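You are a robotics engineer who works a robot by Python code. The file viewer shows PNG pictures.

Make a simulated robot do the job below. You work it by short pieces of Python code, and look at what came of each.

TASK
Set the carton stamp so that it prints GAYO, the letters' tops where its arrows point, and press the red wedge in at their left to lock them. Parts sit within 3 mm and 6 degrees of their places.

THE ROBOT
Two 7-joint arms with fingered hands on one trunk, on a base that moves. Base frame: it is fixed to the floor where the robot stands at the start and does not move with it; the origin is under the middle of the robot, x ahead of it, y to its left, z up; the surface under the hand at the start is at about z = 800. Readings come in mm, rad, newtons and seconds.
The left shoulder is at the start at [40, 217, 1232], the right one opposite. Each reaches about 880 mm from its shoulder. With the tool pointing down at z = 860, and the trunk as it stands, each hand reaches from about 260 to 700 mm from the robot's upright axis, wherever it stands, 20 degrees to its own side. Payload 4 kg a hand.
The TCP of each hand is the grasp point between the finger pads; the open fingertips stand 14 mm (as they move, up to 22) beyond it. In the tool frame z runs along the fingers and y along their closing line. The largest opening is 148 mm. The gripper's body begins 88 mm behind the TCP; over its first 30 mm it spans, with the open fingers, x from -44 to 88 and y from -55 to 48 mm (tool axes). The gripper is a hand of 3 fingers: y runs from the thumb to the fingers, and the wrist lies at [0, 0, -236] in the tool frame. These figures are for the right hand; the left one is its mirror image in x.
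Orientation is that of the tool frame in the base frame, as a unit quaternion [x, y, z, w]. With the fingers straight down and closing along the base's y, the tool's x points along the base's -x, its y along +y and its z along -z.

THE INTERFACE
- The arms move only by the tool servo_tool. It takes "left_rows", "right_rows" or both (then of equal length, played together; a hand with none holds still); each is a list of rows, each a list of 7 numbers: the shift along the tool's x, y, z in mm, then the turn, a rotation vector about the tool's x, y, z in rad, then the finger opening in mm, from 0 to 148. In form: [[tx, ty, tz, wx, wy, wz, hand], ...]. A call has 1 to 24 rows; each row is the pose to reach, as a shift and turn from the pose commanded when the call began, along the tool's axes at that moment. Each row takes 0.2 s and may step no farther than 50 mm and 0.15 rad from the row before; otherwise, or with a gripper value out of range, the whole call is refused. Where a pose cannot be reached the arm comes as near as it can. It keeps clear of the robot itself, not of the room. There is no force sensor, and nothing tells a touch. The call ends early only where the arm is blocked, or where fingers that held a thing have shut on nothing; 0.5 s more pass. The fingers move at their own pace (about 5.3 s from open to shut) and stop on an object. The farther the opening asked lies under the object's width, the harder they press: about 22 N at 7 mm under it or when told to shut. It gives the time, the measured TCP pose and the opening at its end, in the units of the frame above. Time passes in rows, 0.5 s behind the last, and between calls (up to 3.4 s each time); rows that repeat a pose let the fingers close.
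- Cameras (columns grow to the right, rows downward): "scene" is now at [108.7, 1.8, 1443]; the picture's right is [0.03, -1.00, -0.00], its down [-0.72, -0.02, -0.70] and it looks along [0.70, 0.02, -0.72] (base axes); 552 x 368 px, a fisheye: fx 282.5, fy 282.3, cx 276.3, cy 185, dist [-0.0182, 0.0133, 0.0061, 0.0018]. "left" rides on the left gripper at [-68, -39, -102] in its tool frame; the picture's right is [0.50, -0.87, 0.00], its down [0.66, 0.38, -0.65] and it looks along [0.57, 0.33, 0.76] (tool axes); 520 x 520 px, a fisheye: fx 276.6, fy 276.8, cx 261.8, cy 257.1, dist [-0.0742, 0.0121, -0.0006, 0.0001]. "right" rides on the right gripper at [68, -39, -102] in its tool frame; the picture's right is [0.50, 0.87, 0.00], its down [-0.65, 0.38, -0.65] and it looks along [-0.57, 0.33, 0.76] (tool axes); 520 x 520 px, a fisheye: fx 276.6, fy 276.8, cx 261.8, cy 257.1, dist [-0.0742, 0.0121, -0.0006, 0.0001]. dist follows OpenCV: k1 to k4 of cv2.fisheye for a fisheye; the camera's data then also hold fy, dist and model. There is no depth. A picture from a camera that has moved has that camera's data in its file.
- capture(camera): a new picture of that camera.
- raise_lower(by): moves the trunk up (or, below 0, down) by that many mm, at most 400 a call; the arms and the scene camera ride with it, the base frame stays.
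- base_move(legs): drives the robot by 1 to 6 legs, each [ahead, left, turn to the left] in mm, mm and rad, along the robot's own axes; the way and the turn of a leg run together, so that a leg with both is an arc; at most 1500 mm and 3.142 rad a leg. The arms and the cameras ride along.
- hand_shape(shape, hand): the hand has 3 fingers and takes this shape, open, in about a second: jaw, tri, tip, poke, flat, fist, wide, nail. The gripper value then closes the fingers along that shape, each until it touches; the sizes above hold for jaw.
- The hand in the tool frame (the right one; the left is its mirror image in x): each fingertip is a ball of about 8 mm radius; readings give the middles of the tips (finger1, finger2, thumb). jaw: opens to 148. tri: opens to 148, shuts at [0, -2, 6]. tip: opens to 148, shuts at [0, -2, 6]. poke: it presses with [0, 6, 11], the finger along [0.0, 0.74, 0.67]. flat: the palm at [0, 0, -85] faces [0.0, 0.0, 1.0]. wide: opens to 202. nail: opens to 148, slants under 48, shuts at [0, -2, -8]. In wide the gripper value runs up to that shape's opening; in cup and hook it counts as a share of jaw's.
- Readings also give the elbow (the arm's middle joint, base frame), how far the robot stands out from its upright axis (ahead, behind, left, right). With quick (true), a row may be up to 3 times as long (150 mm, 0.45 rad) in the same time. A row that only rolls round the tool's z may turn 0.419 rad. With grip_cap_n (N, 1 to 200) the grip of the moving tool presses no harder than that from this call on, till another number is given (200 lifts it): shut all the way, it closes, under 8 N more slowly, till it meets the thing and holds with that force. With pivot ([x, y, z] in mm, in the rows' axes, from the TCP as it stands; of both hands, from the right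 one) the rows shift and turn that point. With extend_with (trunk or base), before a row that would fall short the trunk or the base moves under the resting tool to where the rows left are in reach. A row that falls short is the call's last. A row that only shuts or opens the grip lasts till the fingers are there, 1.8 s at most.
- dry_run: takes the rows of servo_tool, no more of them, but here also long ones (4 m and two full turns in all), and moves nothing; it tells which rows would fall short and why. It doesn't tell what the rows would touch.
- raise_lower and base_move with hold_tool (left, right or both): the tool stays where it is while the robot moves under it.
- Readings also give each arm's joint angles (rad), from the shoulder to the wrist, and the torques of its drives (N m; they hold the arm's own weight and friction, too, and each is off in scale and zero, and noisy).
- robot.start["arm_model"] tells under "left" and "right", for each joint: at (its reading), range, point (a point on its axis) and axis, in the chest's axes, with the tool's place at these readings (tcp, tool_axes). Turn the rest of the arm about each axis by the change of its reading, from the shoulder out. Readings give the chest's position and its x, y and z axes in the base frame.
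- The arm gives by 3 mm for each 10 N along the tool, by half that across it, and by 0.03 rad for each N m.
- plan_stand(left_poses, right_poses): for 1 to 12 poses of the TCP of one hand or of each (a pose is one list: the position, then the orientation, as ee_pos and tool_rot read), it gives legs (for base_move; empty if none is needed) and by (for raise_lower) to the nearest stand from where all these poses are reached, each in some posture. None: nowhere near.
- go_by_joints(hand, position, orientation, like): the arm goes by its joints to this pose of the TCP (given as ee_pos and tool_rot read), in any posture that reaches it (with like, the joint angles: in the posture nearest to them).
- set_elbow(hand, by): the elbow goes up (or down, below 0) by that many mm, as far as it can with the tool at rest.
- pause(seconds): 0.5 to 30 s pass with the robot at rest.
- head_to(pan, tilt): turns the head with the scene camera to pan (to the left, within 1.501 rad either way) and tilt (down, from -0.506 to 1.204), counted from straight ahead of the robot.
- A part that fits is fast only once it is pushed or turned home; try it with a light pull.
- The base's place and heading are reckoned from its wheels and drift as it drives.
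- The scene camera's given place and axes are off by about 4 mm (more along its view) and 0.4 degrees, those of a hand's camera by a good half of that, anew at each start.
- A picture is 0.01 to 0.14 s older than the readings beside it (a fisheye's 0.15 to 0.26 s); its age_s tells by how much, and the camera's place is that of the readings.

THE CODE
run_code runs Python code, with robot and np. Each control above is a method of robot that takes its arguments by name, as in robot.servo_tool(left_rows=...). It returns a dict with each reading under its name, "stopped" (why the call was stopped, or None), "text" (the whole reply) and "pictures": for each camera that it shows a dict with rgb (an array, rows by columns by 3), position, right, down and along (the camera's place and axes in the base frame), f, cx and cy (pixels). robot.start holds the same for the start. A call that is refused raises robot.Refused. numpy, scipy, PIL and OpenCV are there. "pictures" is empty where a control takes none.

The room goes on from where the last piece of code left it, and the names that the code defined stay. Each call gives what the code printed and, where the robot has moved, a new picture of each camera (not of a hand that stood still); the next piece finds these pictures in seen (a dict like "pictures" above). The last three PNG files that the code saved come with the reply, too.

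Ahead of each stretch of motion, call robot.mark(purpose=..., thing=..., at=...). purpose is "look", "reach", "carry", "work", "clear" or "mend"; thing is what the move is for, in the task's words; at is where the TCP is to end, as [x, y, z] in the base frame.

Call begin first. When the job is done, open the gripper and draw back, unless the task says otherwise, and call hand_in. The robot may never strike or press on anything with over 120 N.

Request:
begin()

```text
The code runs in /workdir/runs/start0.
time_s: 0.0
left_ee_pos: [536.1, 148.1, 1094.1]
left_tool_rot: [-0.001, 1.0, 0.0, 0.0]
left_finger_gap: 147.7
left_shape: jaw
left_fingertips: [[-71.1, 41.3, 5.8], [70.7, 41.1, 6.6], [-0.3, -82.7, 5.7]]
left_joint angles: [1.784, 0.518, -1.592, 1.555, -2.07, 2.035, -1.206]
left_joint torques: [16.76, 0.31, 8.67, -1.4, -0.1, -0.27, 0.19]
left_elbow: [365.0, 372.0, 1301.7]
right_ee_pos: [415.6, -178.2, 1085.2]
right_tool_rot: [0.0, 1.0, 0.0, -0.001]
right_finger_gap: 148.0
right_shape: jaw
right_fingertips: [[71.0, 41.3, 6.4], [-70.6, 41.1, 6.1], [-0.4, -82.4, 6.4]]
right_joint angles: [1.696, 0.738, -1.414, 2.087, -2.119, 2.15, 2.196]
right_joint torques: [14.85, -1.15, 5.47, -1.38, 0.07, 0.05, 0.07]
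right_elbow: [327.1, -438.5, 1273.5]
trunk travel left (down, up): [-402.0, 103.0]
robot x, y, heading: [0.5, 0.8, 0.001]
stands out: [630.0, 276.0, 438.0, 509.0]
chest position: [4.8, -0.4, 1231.5]
chest axes: [[1.0, 0.0, -0.0048], [0.0, 1.0, 0.0003], [0.0048, -0.0003, 1.0]]
head pan, tilt: [0.028, 0.794]
at 0 s; pictures: scene, right, left
```

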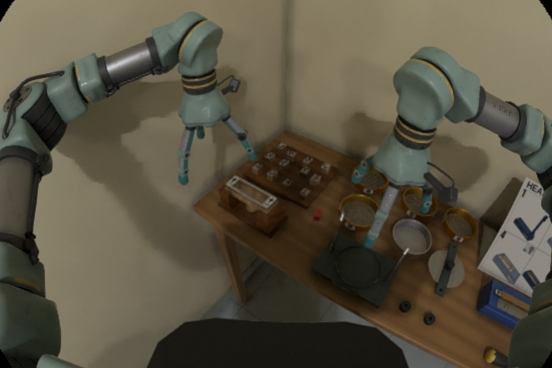

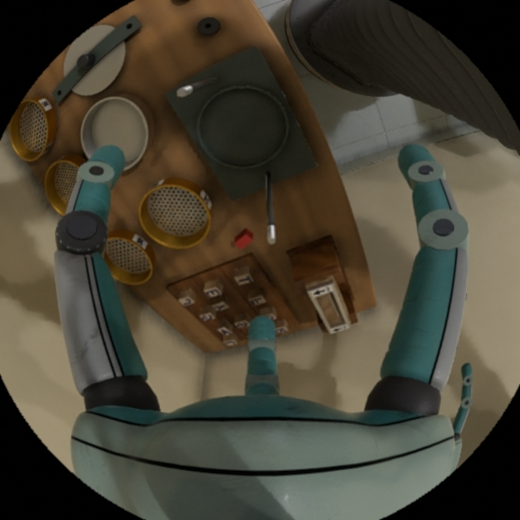

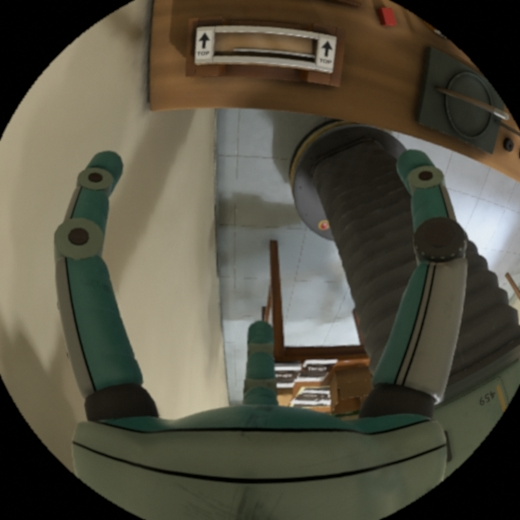

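```python
import cv2, numpy as np
from PIL import Image
print(robot.start.keys())
for k,p in robot.start['pictures'].items():
    print(k,{a:b for a,b in p.items() if a!='rgb'})
print(robot.start['arm_model'])
def crop(p,box,s,name):
    im=Image.fromarray(p['rgb'] if isinstance(p,dict) else p).crop(box)
    im=im.resize((int(im.width*s),int(im.height*s)),Image.BICUBIC); im.save(name)
P=robot.start['pictures']
crop(P['scene'],(190,120,360,250),6,'a.png')
crop(P['right'],(150,210,380,370),5,'b.png')
crop(P['left'],(160,0,420,120),4,'c.png')
```

```text
dict_keys(['stopped', 'text', 'time_s', 'left_ee_pos', 'left_tool_rot', 'left_finger_gap', 'left_shape', 'left_fingertips', 'left_joint angles', 'left_joint torques', 'left_elbow', 'right_ee_pos', 'right_tool_rot', 'right_finger_gap', 'right_shape', 'right_fingertips', 'right_joint angles', 'right_joint torques', 'right_elbow', 'trunk travel left (down, up)', 'robot x, y, heading', 'stands out', 'chest position', 'chest axes', 'head pan, tilt', 'pictures', 'arm_model'])
scene {'position': array([ 108.7,    1.8, 1443. ]), 'right': array([ 2.720e-02, -9.996e-01, -4.000e-04]), 'down': array([-0.7158, -0.0192, -0.698 ]), 'along': array([ 0.6978,  0.0193, -0.7161]), 'f': 282.5, 'cx': 276.3, 'cy': 185.0, 'fy': 282.3, 'dist': array([-0.0182,  0.0133,  0.0061,  0.0018]), 'model': 'fisheye', 'age_s': 0.177}
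right {'position': array([ 348.7, -219.5, 1186.2]), 'right': array([-4.987e-01,  8.668e-01, -2.000e-04]), 'down': array([0.6555, 0.3773, 0.6542]), 'along': array([ 0.5671,  0.3261, -0.7563]), 'f': 276.6, 'cx': 261.8, 'cy': 257.1, 'fy': 276.8, 'dist': array([-0.0742,  0.0121, -0.0006,  0.0001]), 'model': 'fisheye', 'age_s': 0.159}
left {'position': array([ 605.4,  108.6, 1195.2]), 'right': array([-4.978e-01, -8.673e-01,  8.000e-04]), 'down': array([-0.6563,  0.3772,  0.6535]), 'along': array([-0.567 ,  0.3248, -0.757 ]), 'f': 276.6, 'cx': 261.8, 'cy': 257.1, 'fy': 276.8, 'dist': array([-0.0742,  0.0121, -0.0006,  0.0001]), 'model': 'fisheye', 'age_s': 0.216}
{'left': {'at': [1.78425, 0.51836, -1.59122, 1.55526, -2.07066, 2.03488, -1.20672], 'range': [[-1.15192, 2.96706], [-0.40143, 2.56563], [-2.56563, 2.56563], [0.03491, 2.51327], [-2.86234, 2.86234], [-2.86234, 2.86234], [-3.00197, 3.00197]], 'point': [[34.1, 146.8, 1.0], [34.1, 216.9, 0.9], [127.0, 271.2, 21.5], [358.5, 371.8, 72.2], [428.3, 310.6, 85.9], [522.9, 148.0, 103.0], [523.5, 148.0, 48.0]], 'axis': [[0.0, -1.0, 0.0003], [-0.2165, 0.0003, 0.9763], [-0.848, -0.4955, -0.188], [0.2066, 0.0174, -0.9783], [-0.5011, 0.8607, -0.0905], [0.3023, 0.81, 0.5025], [-0.0092, 0.0005, 1.0]], 'slides': [False, False, False, False, False, False, False], 'tcp': [525.1, 147.9, -132.7], 'tool_axes': [[-1.0, -0.0018, -0.0092], [-0.0018, 1.0, -0.0005], [0.0092, -0.0005, -1.0]]}, 'right': {'at': [1.69629, 0.73845, -1.41372, 2.08759, -2.11918, 2.15094, 2.19632], 'range': [[-1.15192, 2.96706], [-0.40143, 2.56563], [-2.56563, 2.56563], [0.03491, 2.51327], [-2.86234, 2.86234], [-2.86234, 2.86234], [-3.00197, 3.00197]], 'point': [[34.1, -146.1, 1.0], [34.1, -216.2, 1.1], [114.4, -290.0, 11.6], [321.1, -440.1, 43.5], [366.9, -360.8, 64.0],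 [403.4, -178.1, 94.6], [403.9, -178.1, 39.6]], 'axis': [[0.0, -1.0, 0.0003], [0.13, -0.0003, -0.9915], [0.7332, -0.6732, 0.0963], [-0.2327, -0.1153, 0.9657], [0.1933, 0.9677, 0.1622], [-0.5026, 0.7019, -0.5047], [0.0086, -0.0003, -1.0]], 'slides': [False, False, False, False, False, False, False], 'tcp': [405.5, -178.1, -141.1], 'tool_axes': [[-1.0, 0.0002, -0.0086], [0.0002, 1.0, -0.0003], [0.0086, -0.0003, -1.0]]}}
at 0 s; pictures: a.png, b.png, c.png
```

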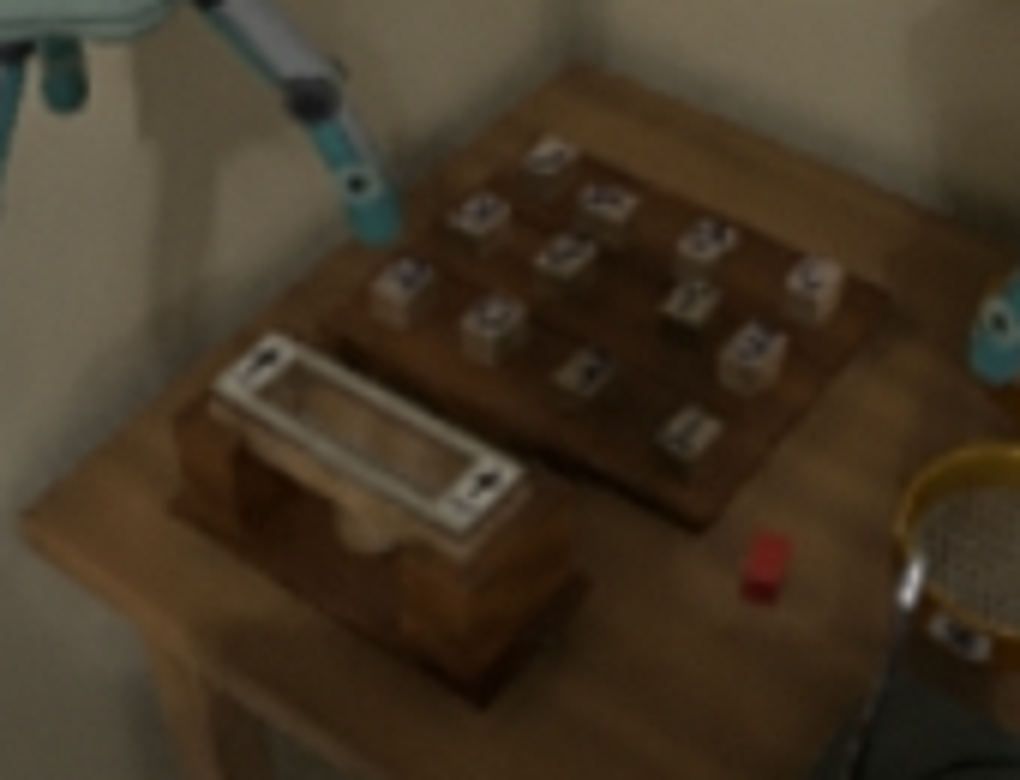

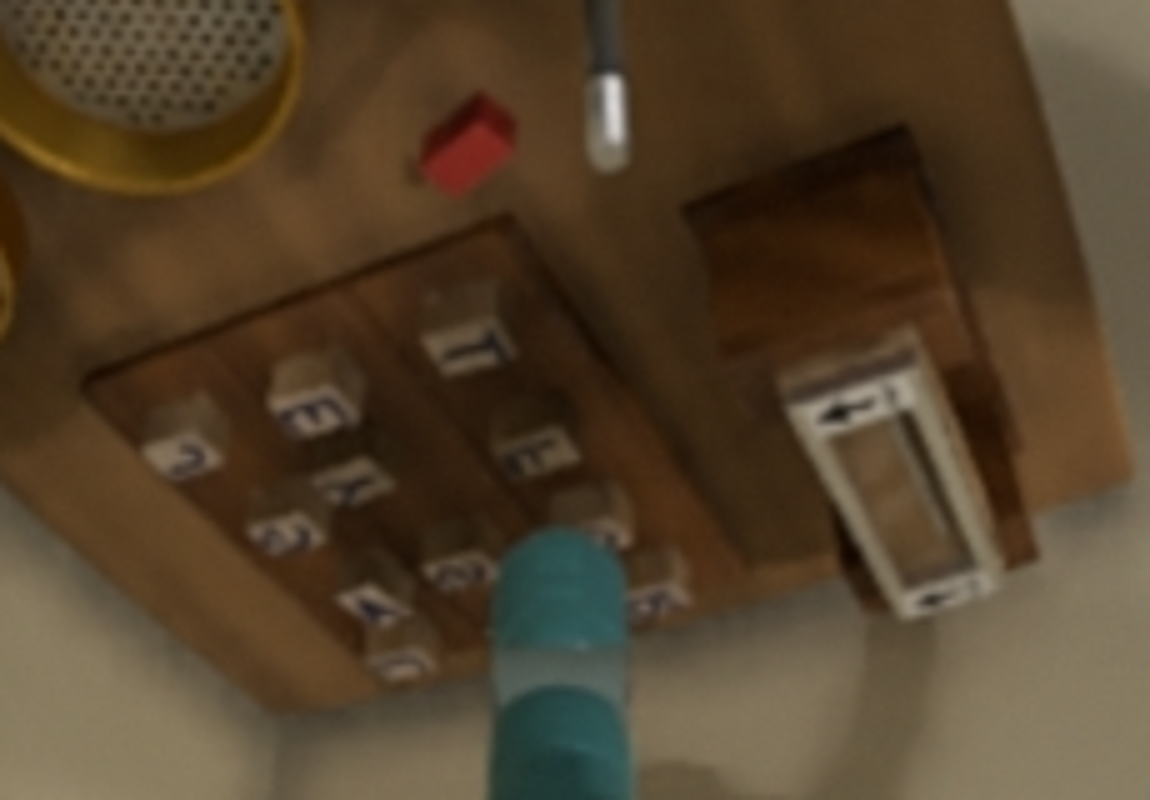

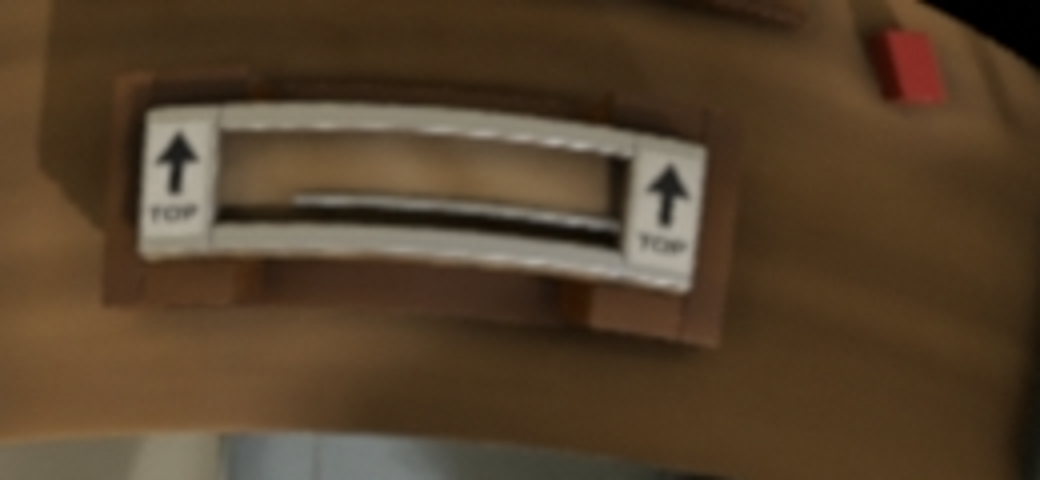

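```python
from scipy.spatial.transform import Rotation as Rot
def KD(p):
    return np.array([[p['f'],0,p['cx']],[0,p['fy'],p['cy']],[0,0,1.]]), np.array(p['dist'],float)
def camR(p):
    R=np.array([p['right'],p['down'],p['along']],float).T
    u,s,vt=np.linalg.svd(R); return u@vt
def ray(p,uv):
    x=(uv[0]-p['cx'])/p['f']; y=(uv[1]-p['cy'])/p['fy']; td=np.hypot(x,y); k=p['dist']; t=td
    for i in range(20):
        t-= (t*(1+k[0]*t**2+k[1]*t**4+k[2]*t**6+k[3]*t**8)-td)/(1+3*k[0]*t**2+5*k[1]*t**4+7*k[2]*t**6+9*k[3]*t**8)
    d=np.array([np.sin(t)*x/max(td,1e-9),np.sin(t)*y/max(td,1e-9),np.cos(t)])
    return np.array(p['position'],float), camR(p)@d
def proj(p,X):
    X=np.asarray(X,float); c=(X-np.array(p['position']))@camR(p)
    r=np.hypot(c[...,0],c[...,1]); t=np.arctan2(r,c[...,2]); k=p['dist']
    td=t*(1+k[0]*t**2+k[1]*t**4+k[2]*t**6+k[3]*t**8); s=td/np.maximum(r,1e-9)
    return np.stack([p['cx']+p['f']*c[...,0]*s,p['cy']+p['fy']*c[...,1]*s],-1)
def onz(p,uv,z):
    o,d=ray(p,uv); return o+d*(z-o[2])/d[2]
def tri(obs):
    A=np.zeros((3,3));b=np.zeros(3);rs=[]
    for p,uv in obs:
        o,d=ray(p,uv);M=np.eye(3)-np.outer(d,d);A+=M;b+=M@o;rs.append((o,M))
    X=np.linalg.solve(A,b); return X,[round(float(np.linalg.norm(M@(X-o))),2) for o,M in rs]
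def un(box,s,uv): return (box[0]+(uv[0]+.5)/s-.5, box[1]+(uv[1]+.5)/s-.5)
np.set_printoptions(precision=2,suppress=True,linewidth=150)
sa=lambda uv:(P['scene'],un((190,120),6,uv)); sb=lambda uv:(P['right'],un((150,210),5,uv)); sc=lambda uv:(P['left'],un((160,0),4,uv))
print('stamp TL',tri([sa((272,333)),sb((905,617)),sc((148,110))]))
print('stamp BL',tri([sa((215,385)),sb((1000,592)),sc((141,250))]))
print('stamp TR',tri([sa((525,468)),sb((788,403)),sc((706,148))]))
print('stamp BR',tri([sa((463,531)),sb((917,368)),sc((692,290))]))
print('arrow R',tri([sa((484,485)),sb((845,411)),sc((668,192))]))
print('arrow L',tri([sa((263,362)),sb((938,598)),sc((178,160))]))
print('wedge',tri([sa((768,556)),sb((468,155)),sc((912,66))]))
print('board corner',tri([sa((702,528)),sb((510,218))]))
print('board corner2',tri([sa((890,295)),sb((85,385))]))
print('table corner',tri([sa((22,520)),sb((1133,478))]))
print('table corner',tri([sa((578,62)),sb((277,712))]))
print('T',tri([sa((690,432)),sb((470,348))]))
print('E',tri([sa((755,345)),sb((312,412))]))
print('C',tri([sa((815,275)),sb((185,460))]))
```

```text
stamp TL (array([689.96, 139.61, 881.16]), [2.94, 2.77, 1.34])
stamp BL (array([652.31, 162.35, 884.31]), [3.13, 1.19, 3.63])
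stamp TR (array([605.43,  14.22, 881.64]), [2.74, 2.39, 0.76])
stamp BR (array([566.86,  39.96, 884.79]), [2.16, 1.28, 1.85])
arrow R (array([596.23,  32.  , 882.82]), [1.19, 0.78, 0.66])
arrow L (array([670.05, 141.19, 882.33]), [2.39, 1.66, 1.57])
wedge (array([ 616.69, -102.92,  809.44]), [1.99, 1.65, 0.61])
board corner (array([641.45, -73.27, 800.33]), [1.84, 1.84])
board corner2 (array([ 816.35, -189.5 ,  800.1 ]), [1.62, 1.62])
table corner (array([640.69, 272.27, 793.46]), [1.92, 1.92])
table corner (array([1051.12,  -10.5 ,  792.9 ]), [1.66, 1.66])
T (array([682.51, -66.76, 827.26]), [0.72, 0.72])
E (array([ 747.44, -104.02,  826.09]), [0.44, 0.44])
C (array([ 798.92, -140.6 ,  830.92]), [0.33, 0.33])
at 0 s; pictures: none, as the robot has not moved
```

```python
ang=np.radians(-34.2); V=np.array([np.cos(ang),np.sin(ang),0]); U=np.array([V[1],-V[0],0]); Z=np.array([0,0,1.])
def ortho(p,c,w,h,s,name=None,grid=10,Ua=None,Va=None,gain=1.0):
    Ua=U if Ua is None else Ua; Va=V if Va is None else Va
    a=(np.arange(int(w*s))+.5)/s-w/2; b=h/2-(np.arange(int(h*s))+.5)/s
    X=np.array(c,float)+a[None,:,None]*Ua+b[:,None,None]*Va
    uv=proj(p,X).astype(np.float32)
    im=cv2.remap(p['rgb'],uv[...,0],uv[...,1],cv2.INTER_CUBIC)
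    im=np.clip(im.astype(float)*gain,0,255).astype(np.uint8)
    if grid:
        for t in np.arange(-(w//2//grid)*grid,w/2,grid):
            x=int((t+w/2)*s); cv2.line(im,(x,0),(x,8),(0,255,0),1); cv2.putText(im,str(int(t)),(x-10,20),0,.35,(0,255,0),1)
        for t in np.arange(-(h//2//grid)*grid,h/2,grid):
            y=int((h/2-t)*s); cv2.line(im,(0,y),(8,y),(0,255,0),1); cv2.putText(im,str(int(t)),(10,y+4),0,.35,(0,255,0),1)
    if name: Image.fromarray(im).save(name)
    return im
ortho(P['scene'],[740,0,826],440,440,2.4,'a.png',20,gain=1.7)
ortho(P['right'],[740,0,826],440,440,2.4,'b.png',20,gain=1.7)
ortho(P['left'],[631,88,883],200,100,5,'c.png',10,gain=1.2)
```

```text
at 0 s; pictures: a.png, b.png, c.png
```

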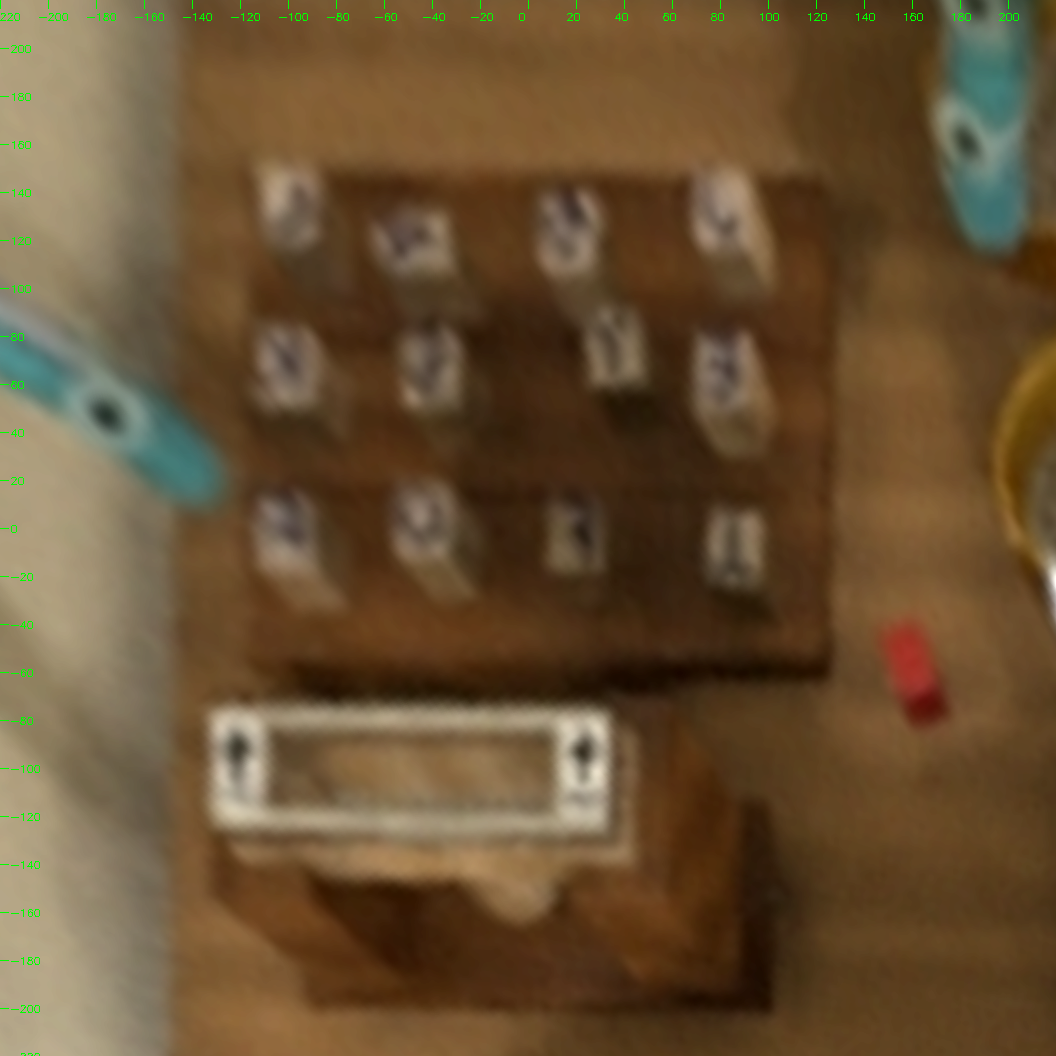

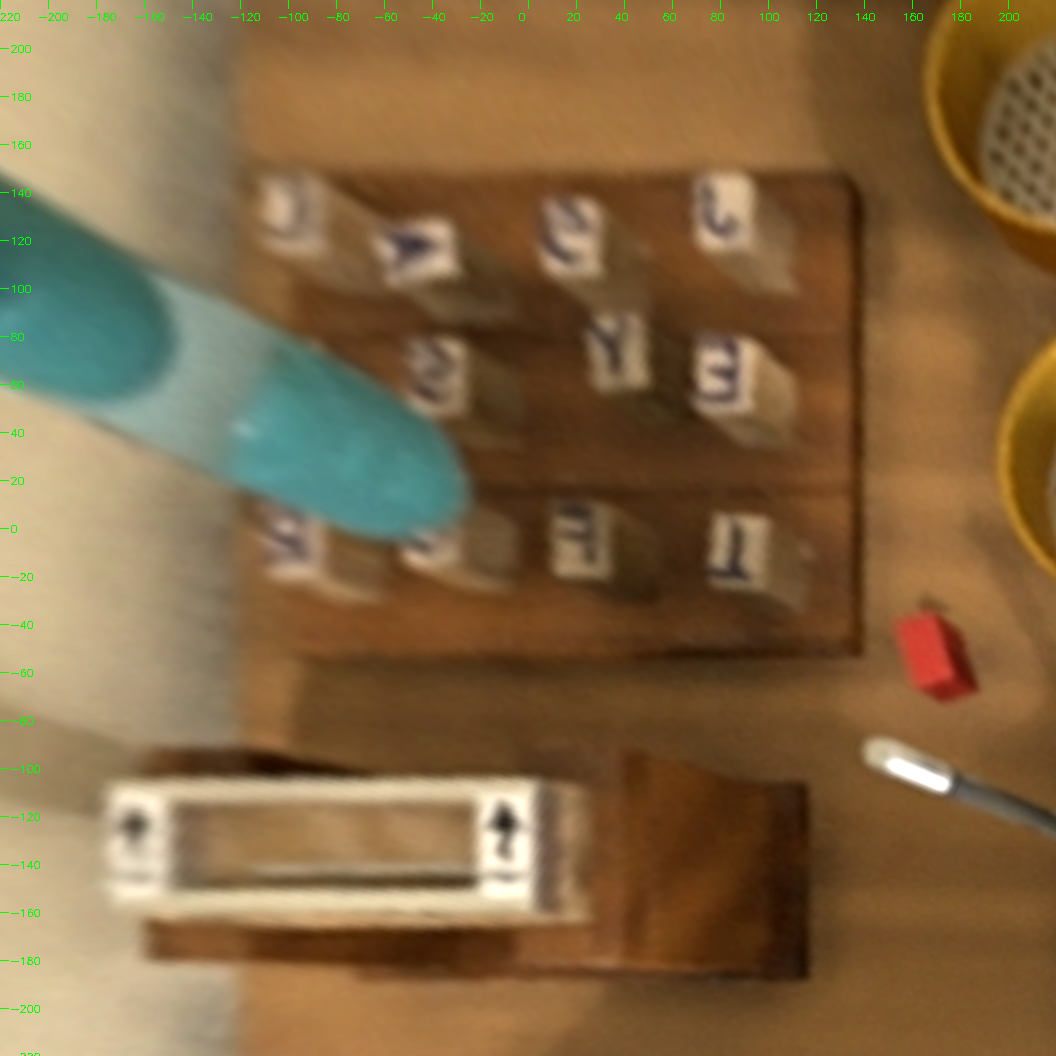

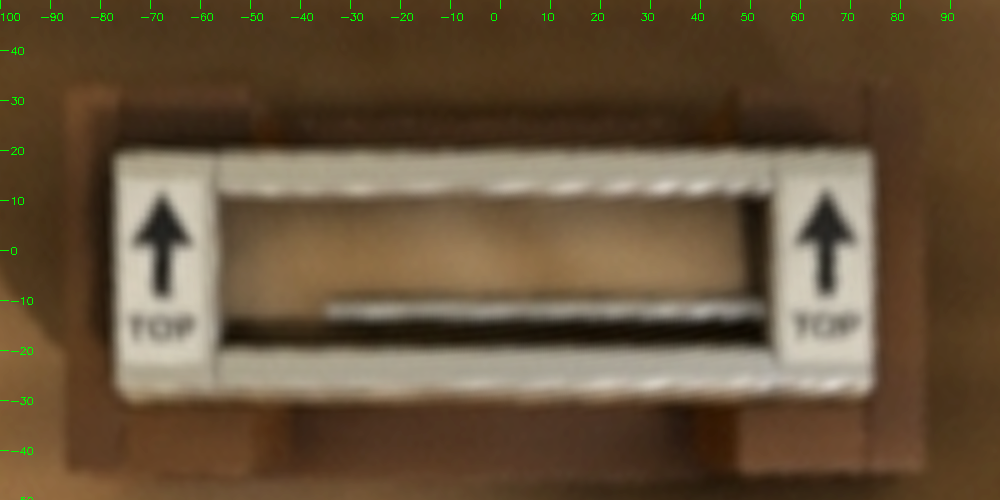

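```python
def uvz(X): X=np.asarray(X,float); return np.stack([X@U,X@V,X[...,2]],-1)
def xyz(u,v,z): return u*U+v*V+z*Z
for uv in [(217,120),(217,200),(219,300),(222,390)]: print('wall-floor',uvz(onz(P['left'],uv,0)))
for uv in [(340,172),(395,152),(470,133)]: print('wall-floor R',uvz(onz(P['right'],uv,0)))
for uv in [(205,315),(228,292),(260,262)]: print('wall-floor S',uvz(onz(P['scene'],uv,0)))
# wall corner
for p,uv in [(P['scene'],(289,10)),(P['scene'],(284,125)),(P['right'],(207,356)),(P['right'],(203,395))]:
    o,d=ray(p,uv); print(uvz(o),uvz(d), uvz(d)[0]/uvz(d)[1])
print('post1',uvz(tri([(P['scene'],(342,215)),(P['right'],(272,241))])[0]))
print('post2',uvz(tri([(P['scene'],(408,250)),(P['right'],(181,93))])[0]))
for uv in [(291,180),(300,145),(330,122),(310,225)]: print('base',onz(P['left'],uv,250),onz(P['left'],uv,150))
crop(P['scene'],(0,0,552,368),2.4,'a.png');crop(P['left'],(0,0,520,520),2,'b.png');crop(P['right'],(0,0,520,520),2,'c.png')
```

```text
wall-floor [-604.76  180.58    0.  ]
wall-floor [-601.12 -232.67    0.  ]
wall-floor [-609.81 -991.44    0.  ]
wall-floor [ -664.68 -2703.79     0.  ]
wall-floor R [-618.98  292.45    0.  ]
wall-floor R [-613.28  -15.83    0.  ]
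wall-floor R [-630.08 -544.77    0.  ]
wall-floor S [-630.06  231.59    0.  ]
wall-floor S [-622.37  414.52    0.  ]
wall-floor S [-599.08  672.21    0.  ]
[ -62.59   88.89 1443.  ] [-0.54  0.82 -0.17] -0.6569319760635588
[ -62.59   88.89 1443.  ] [-0.47  0.69 -0.55] -0.6723234931845345
[ -14.45  411.78 1186.2 ] [-0.69  0.55 -0.46] -1.2529896466081651
[ -14.45  411.78 1186.2 ] [-0.74  0.59 -0.33] -1.2570577962340748
post1 [-164.95  473.24  971.6 ]
post2 [ -0.79 479.79 957.62]
base [173.84 229.22 250.  ] [128.18 241.98 150.  ]
base [284.93 135.55 250.  ] [251.02 138.41 150.  ]
base [318.12  -1.47 250.  ] [287.73 -13.11 150.  ]
base [-49.5  251.79 250.  ] [-118.79  266.94  150.  ]
at 0 s; pictures: a.png, b.png, c.png
```

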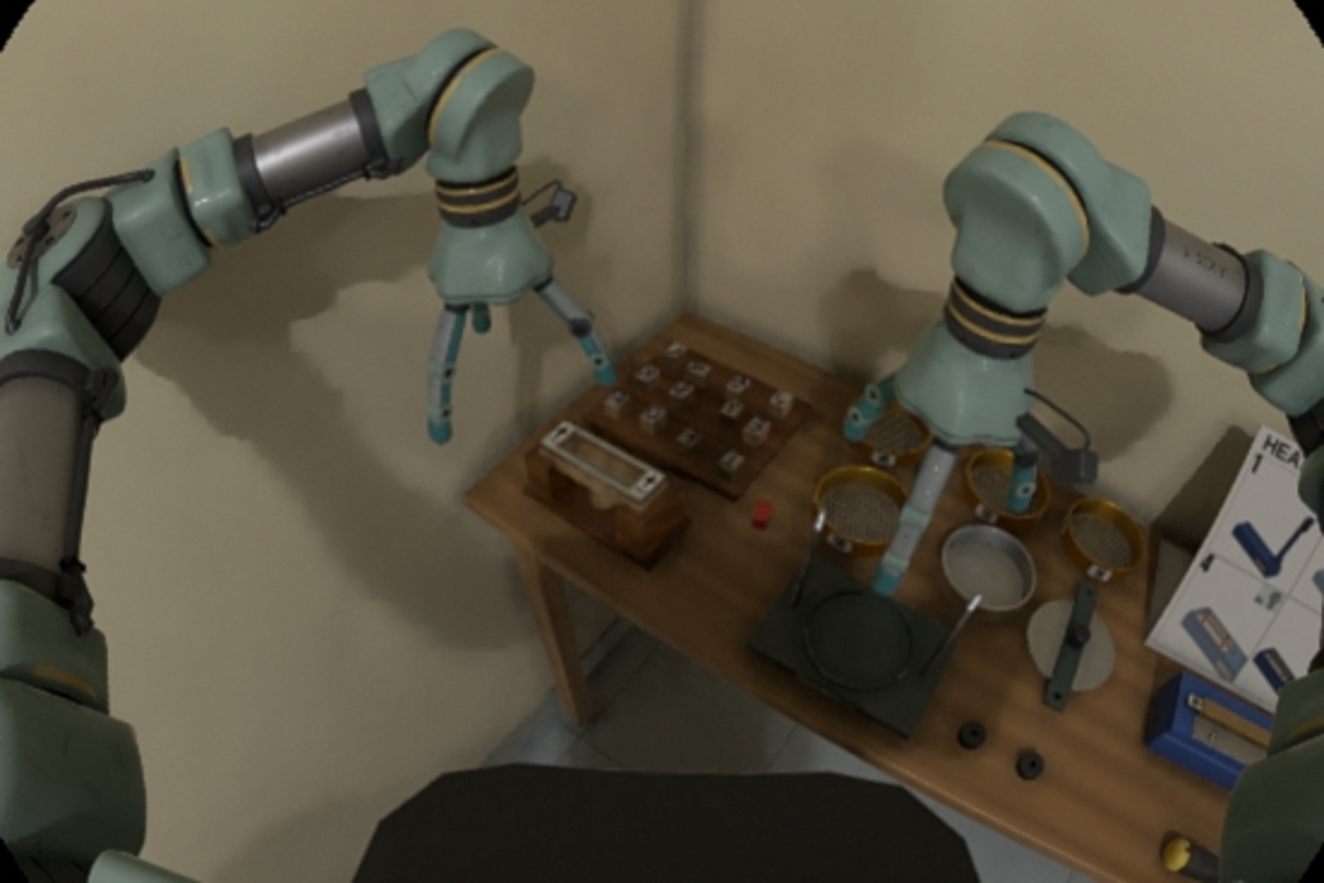

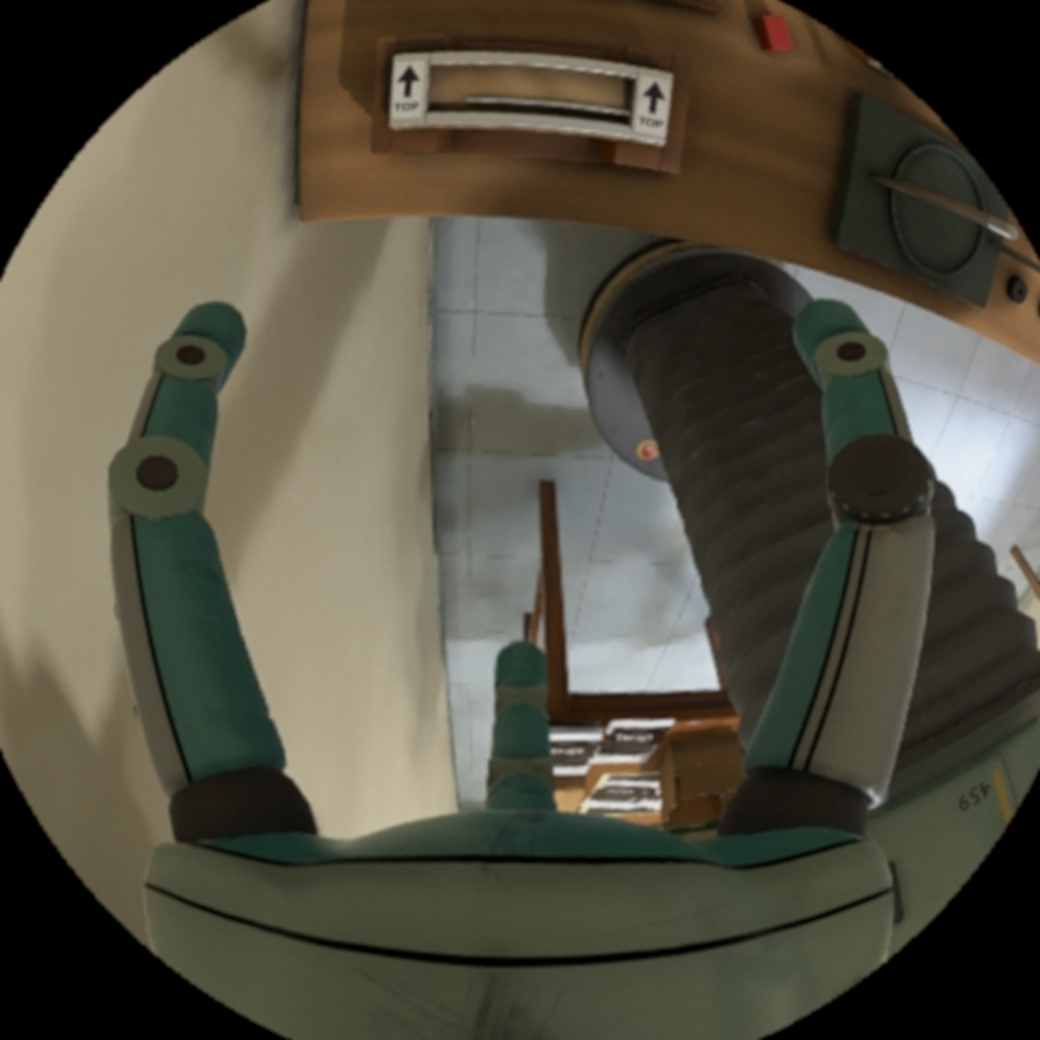

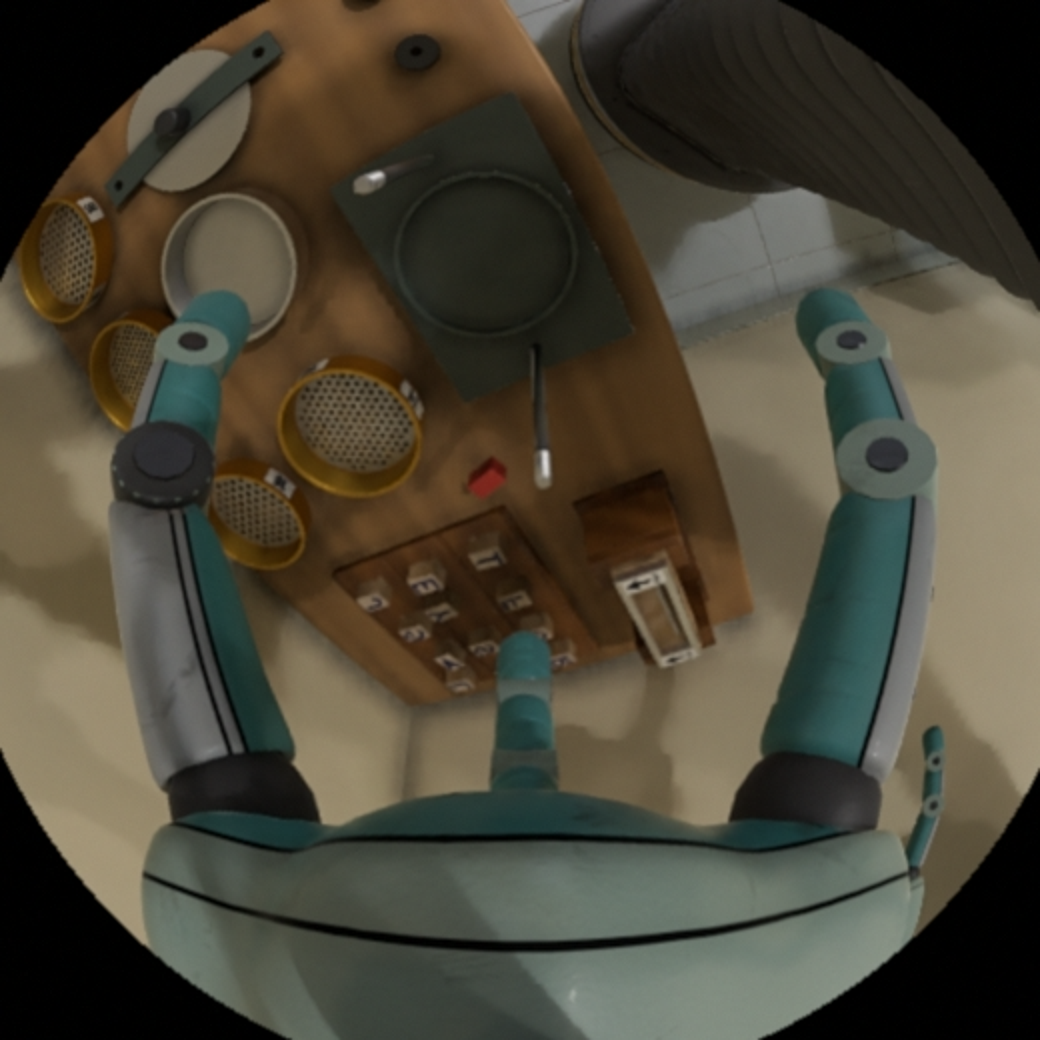

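```python
for p,uv in [(P['right'],(318,45)),(P['right'],(400,90)),(P['right'],(505,145)),(P['left'],(318,182)),(P['left'],(350,280)),(P['left'],(378,355)),(P['left'],(385,145)),(P['left'],(480,250)),(P['left'],(510,290))]:
    o,d=ray(p,uv); n=np.array([-d[1],d[0]]);n/=np.linalg.norm(n); s=o[:2]@n
    t=-(o[:2]@d[:2])/(d[:2]@d[:2]); print('tangent n',n*np.sign(s),'dist',abs(s).round(),'z',(o+t*d)[2].round())
def Rdown(ydir):
    y=np.array(ydir,float);y/=np.linalg.norm(y);z=-Z;return np.array([np.cross(y,z),y,z]).T
def pose(X,R): return list(map(float,X))+list(map(float,Rot.from_matrix(R).as_quat()))
Rn=Rdown(-V)
poses=[pose(xyz(-515,745,825),Rn),pose(xyz(-468,732,825),Rdown(-U)),pose(xyz(-398,735,825),Rn),pose(xyz(-470,471,900),Rn),pose(xyz(-380,471,900),Rn),pose(xyz(-262,568,815),Rn)]
print(robot.plan_stand(right_poses=poses)['text'])
print(robot.plan_stand(right_poses=poses[1:])['text'])
AM=robot.start['arm_model']
def fk(hand,q):
    m=AM[hand]; R=np.eye(3); t=np.zeros(3); pts=[]
    for i in range(7):
        a=np.array(m['axis'][i]);p=np.array(m['point'][i]);pts.append(R@p+t)
        Ri=Rot.from_rotvec(a/np.linalg.norm(a)*(q[i]-m['at'][i])).as_matrix()
        t=R@(p-Ri@p)+t;R=R@Ri
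    return R@np.array(m['tcp'])+t, R@np.array(m['tool_axes']).T, np.array(pts)
print(robot.dry_run(left_rows=[[200,-30,0,0,0,0,148]])['text'])
print(robot.dry_run(left_rows=[[286,150,0,0,0,0,148]]))
```

```text
tangent n [0.54 0.84] dist 3.0 z -702.0
tangent n [0.89 0.46] dist 208.0 z 512.0
tangent n [0.9  0.43] dist 220.0 z 911.0
tangent n [0.07 1.  ] dist 149.0 z 40.0
tangent n [0.09 1.  ] dist 160.0 z 671.0
tangent n [0.06 1.  ] dist 142.0 z 921.0
tangent n [ 0.52 -0.85] dist 221.0 z 176.0
tangent n [ 0.5  -0.86] dist 210.0 z 836.0
tangent n [ 0.51 -0.86] dist 218.0 z 972.0
legs: [[300.0, 150.0, 0.0], [0.0, 0.0, 0.524]]
by: -400.0
legs: [[225.0, 150.0, 0.0], [0.0, 0.0, 0.262]]
by: -100.0
every row is in reach
left fingertips at the last pose, as now bent (base frame): [[405.0, 158.0, 1088.0], [263.0, 158.0, 1088.0], [334.0, 35.0, 1088.0]]
{'stopped': None, 'text': 'left hand would fall short: row 1 (row 1: joint 4 at its end (1 is at the shoulder); short by 36.0 mm and 0.0 rad; the last pose is in reach with the trunk moved by -100.0 mm; with extend_with the robot looks for a place from which the rows are in reach)\nleft fingertips at the last pose, as now bent (base frame): [[319.0, 338.0, 1088.0], [177.0, 338.0, 1088.0], [248.0, 215.0, 1088.0]]', 'left hand would fall short': 'row 1 (row 1: joint 4 at its end (1 is at the shoulder); short by 36.0 mm and 0.0 rad; the last pose is in reach with the trunk moved by -100.0 mm; with extend_with the robot looks for a place from which the rows are in reach)', 'left fingertips at the last pose, as now bent (base frame)': [[319.0, 338.0, 1088.0], [177.0, 338.0, 1088.0], [248.0, 215.0, 1088.0]], 'pictures': {}}
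at 0 s; pictures: scene
```

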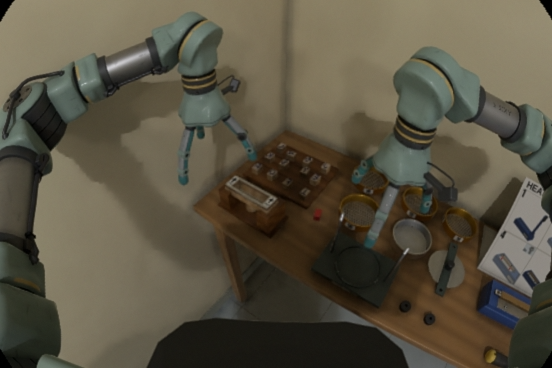

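```python
from scipy.spatial.transform import Slerp
last=robot.start
def cur(hand='right'):
    return np.array(last[hand+'_ee_pos'],float), Rot.from_quat(last[hand+'_tool_rot']).as_matrix()
def show(r,hand='right'):
    X=np.array(r[hand+'_ee_pos']);R=Rot.from_quat(r[hand+'_tool_rot']).as_matrix()
    x=uvz(R[:,0]);z=uvz(R[:,2])
    print('t',r['time_s'],'stop',r['stopped'],'uvz',uvz(X),'yaw %.2f'%np.degrees(np.arctan2(x[1],x[0])),'tilt',np.degrees(z[:2]),'gap',r[hand+'_finger_gap'],'tips',r[hand+'_fingertips'])
    print('   q',r[hand+'_joint angles'],'tq',r[hand+'_joint torques'],'elbow',uvz(r[hand+'_elbow']),'chest',r['chest position'])
def mkrows(wps,hand='right',g0=None,v=35.,w=0.13,rad=25.,ref=None,roll=0.3):
    # wps: list of (X,R,gap); rounded corners, eased ends
    X0,R0=cur(hand) if ref is None else ref
    g0=wps[0][2] if g0 is None else g0
    K=[np.r_[np.zeros(6),g0]]+[np.r_[R0.T@(np.array(X)-X0),Rot.from_matrix(R0.T@R).as_rotvec(),g] for X,R,g in wps]
    K=np.array(K); pts=[K[0]]
    for i in range(1,len(K)-1):
        la=np.linalg.norm((K[i]-K[i-1])[:3]);lb=np.linalg.norm((K[i+1]-K[i])[:3])
        a=K[i]+(K[i-1]-K[i])*min(.5,rad/max(la,1e-6)); b=K[i]+(K[i+1]-K[i])*min(.5,rad/max(lb,1e-6))
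        for t in np.linspace(0,1,9): pts.append((1-t)**2*a+2*t*(1-t)*K[i]+t*t*b)
    pts.append(K[-1]);pts=np.array(pts);d=np.diff(pts,axis=0)
    c=np.maximum(np.linalg.norm(d[:,:3],axis=1)/v,np.linalg.norm(d[:,3:6],axis=1)/w)+1e-9
    s=np.r_[0,np.cumsum(c)];L=s[-1]
    n=max(2,int(np.ceil(L+1.0)));st=np.ones(n);st[0]=.55;st[-1]=.45
    ts=np.cumsum(st)/st.sum()*L
    return np.array([np.interp(ts,s,pts[:,j]) for j in range(7)]).T.tolist()
def move(wps,hand='right',extra=None,kw={},**k):
    global last
    rows=mkrows(wps,hand,**k)
    if extra: rows+= [rows[-1][:6]+[g] for g in extra]
    last=robot.servo_tool(**{hand+'_rows':rows},**kw); show(last,hand); return last
XL,RL=cur('left')
robot.mark(purpose='clear',thing='left hand, away from the wall',at=[395,70,1094])
r=move([([490,100,1094],RL,148),([395,70,1094],RL,148)],'left')
print(r['stands out'])
```

```text
t 2.5 stop None uvz [-278.29  285.67 1092.4 ] yaw -55.69 tilt [ 0.06 -0.09] gap 147.7 tips [[-71.1, 41.3, 5.8], [70.7, 41.1, 6.6], [-0.3, -82.7, 5.7]]
   q [1.724, 0.44, -1.414, 2.061, -2.061, 2.1, -0.641] tq [14.71, 0.11, 7.54, -0.65, -0.06, -0.12, 0.25] elbow [-495.36  120.27 1290.1 ] chest [6.6, 0.1, 1229.9]
[499.0, 276.0, 407.0, 509.0]
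at 2 s; pictures: scene, left
```

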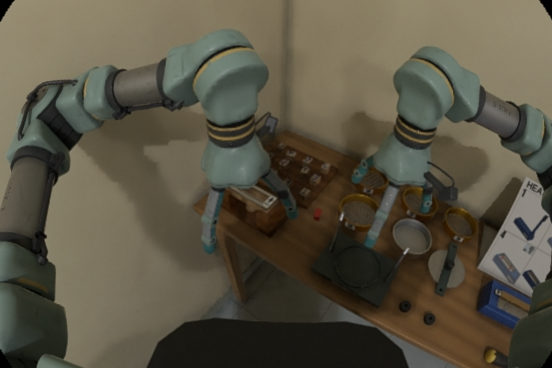

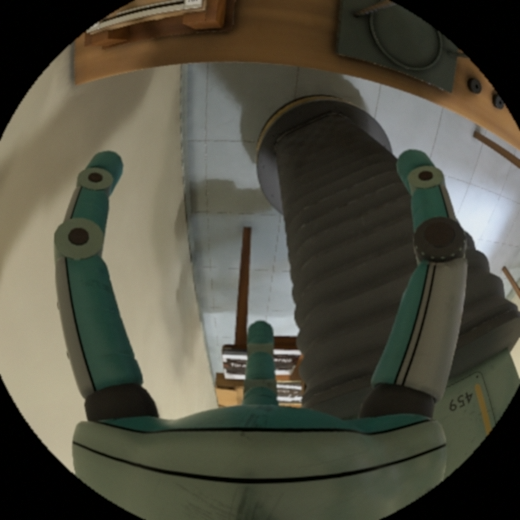

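```python
th=0.974; D=xyz(-45,135,0)[:2]
M=np.array([[np.sin(th),-(1-np.cos(th))],[1-np.cos(th),np.sin(th)]])/th
al=np.linalg.solve(M,D);print(al)
robot.mark(purpose='reach',thing='letter blocks',at=xyz(-460,313,1085).tolist())
last=robot.base_move(legs=[[float(al[0]),float(al[1]),th]]); show(last); print(last['robot x, y, heading'],last['stands out'])
last=robot.head_to(pan=-0.98,tilt=0.85); show(last)
```

```text
[ 107.12 -102.25]
t 5.5 stop None uvz [-457.68  322.27 1086.3 ] yaw -1.18 tilt [0. 0.] gap 148.0 tips [[71.0, 41.3, 6.4], [-70.6, 41.1, 6.1], [-0.4, -82.4, 6.4]]
   q [1.698, 0.738, -1.414, 2.087, -2.117, 2.152, 2.194] tq [14.11, -1.22, 4.85, -1.31, -0.01, -0.14, 0.06] elbow [-363.38  580.78 1276.4 ] chest [141.0, -32.7, 1231.4]
[138.6, -37.1, 0.954] [498.0, 276.0, 408.0, 509.0]
t 7.2 stop None uvz [-458.16  323.15 1084.7 ] yaw -1.18 tilt [0. 0.] gap 148.0 tips [[71.0, 41.3, 6.4], [-70.6, 41.1, 6.1], [-0.4, -82.4, 6.4]]
   q [1.698, 0.738, -1.414, 2.086, -2.117, 2.152, 2.194] tq [14.81, -1.28, 5.51, -0.69, 0.04, 0.03, -0.02] elbow [-361.11  581.71 1273.  ] chest [141.2, -32.6, 1230.4]
at 7 s; pictures: scene, right, left
```

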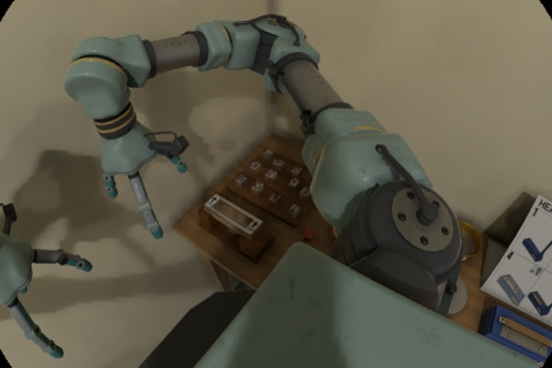

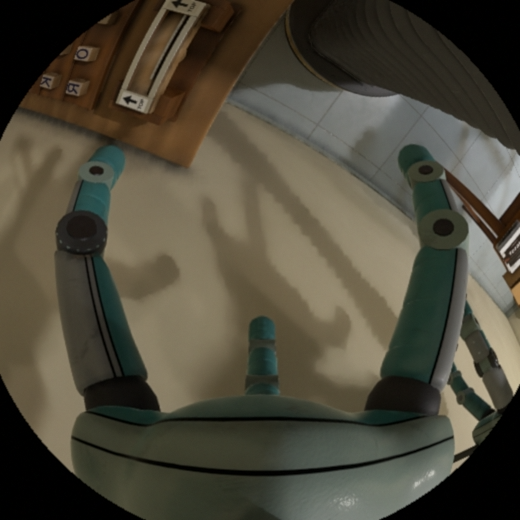

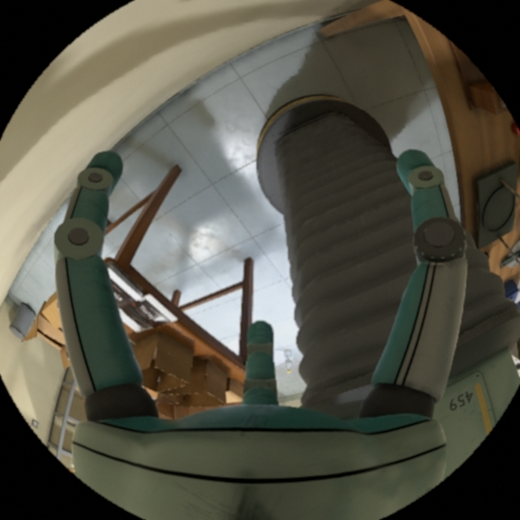

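```python
S1=dict(seen)
ortho(S1['scene'],[740,0,826],440,440,2.4,'a.png',20,gain=1.7)
ortho(S1['right'],[740,0,826],440,440,2.4,'b.png',20,gain=1.7)
ortho(S1['right'],[631,88,883],200,100,5,'c.png',10,gain=1.5)
def dry(wps,hand='right',**k):
    r=robot.dry_run(**{hand+'_rows':mkrows(wps,hand,**k)});print(r['text'])
dry([(xyz(-440,480,1000),Rn,100),(xyz(-420,700,940),Rn,60),(xyz(-398,735,825),Rn,60)])
dry([(xyz(-440,480,1000),Rn,100),(xyz(-468,732,900),Rdown(-U),60),(xyz(-468,732,825),Rdown(-U),60)])
```

```text
every row is in reach
right fingertips at the last pose, as now bent (base frame): [[755.0, -120.0, 821.0], [835.0, -2.0, 821.0], [897.0, -130.0, 821.0]]
every row is in reach
right fingertips at the last pose, as now bent (base frame): [[830.0, 49.0, 821.0], [948.0, -31.0, 821.0], [820.0, -92.0, 821.0]]
at 7 s; pictures: scene, a.png, b.png, c.png
```

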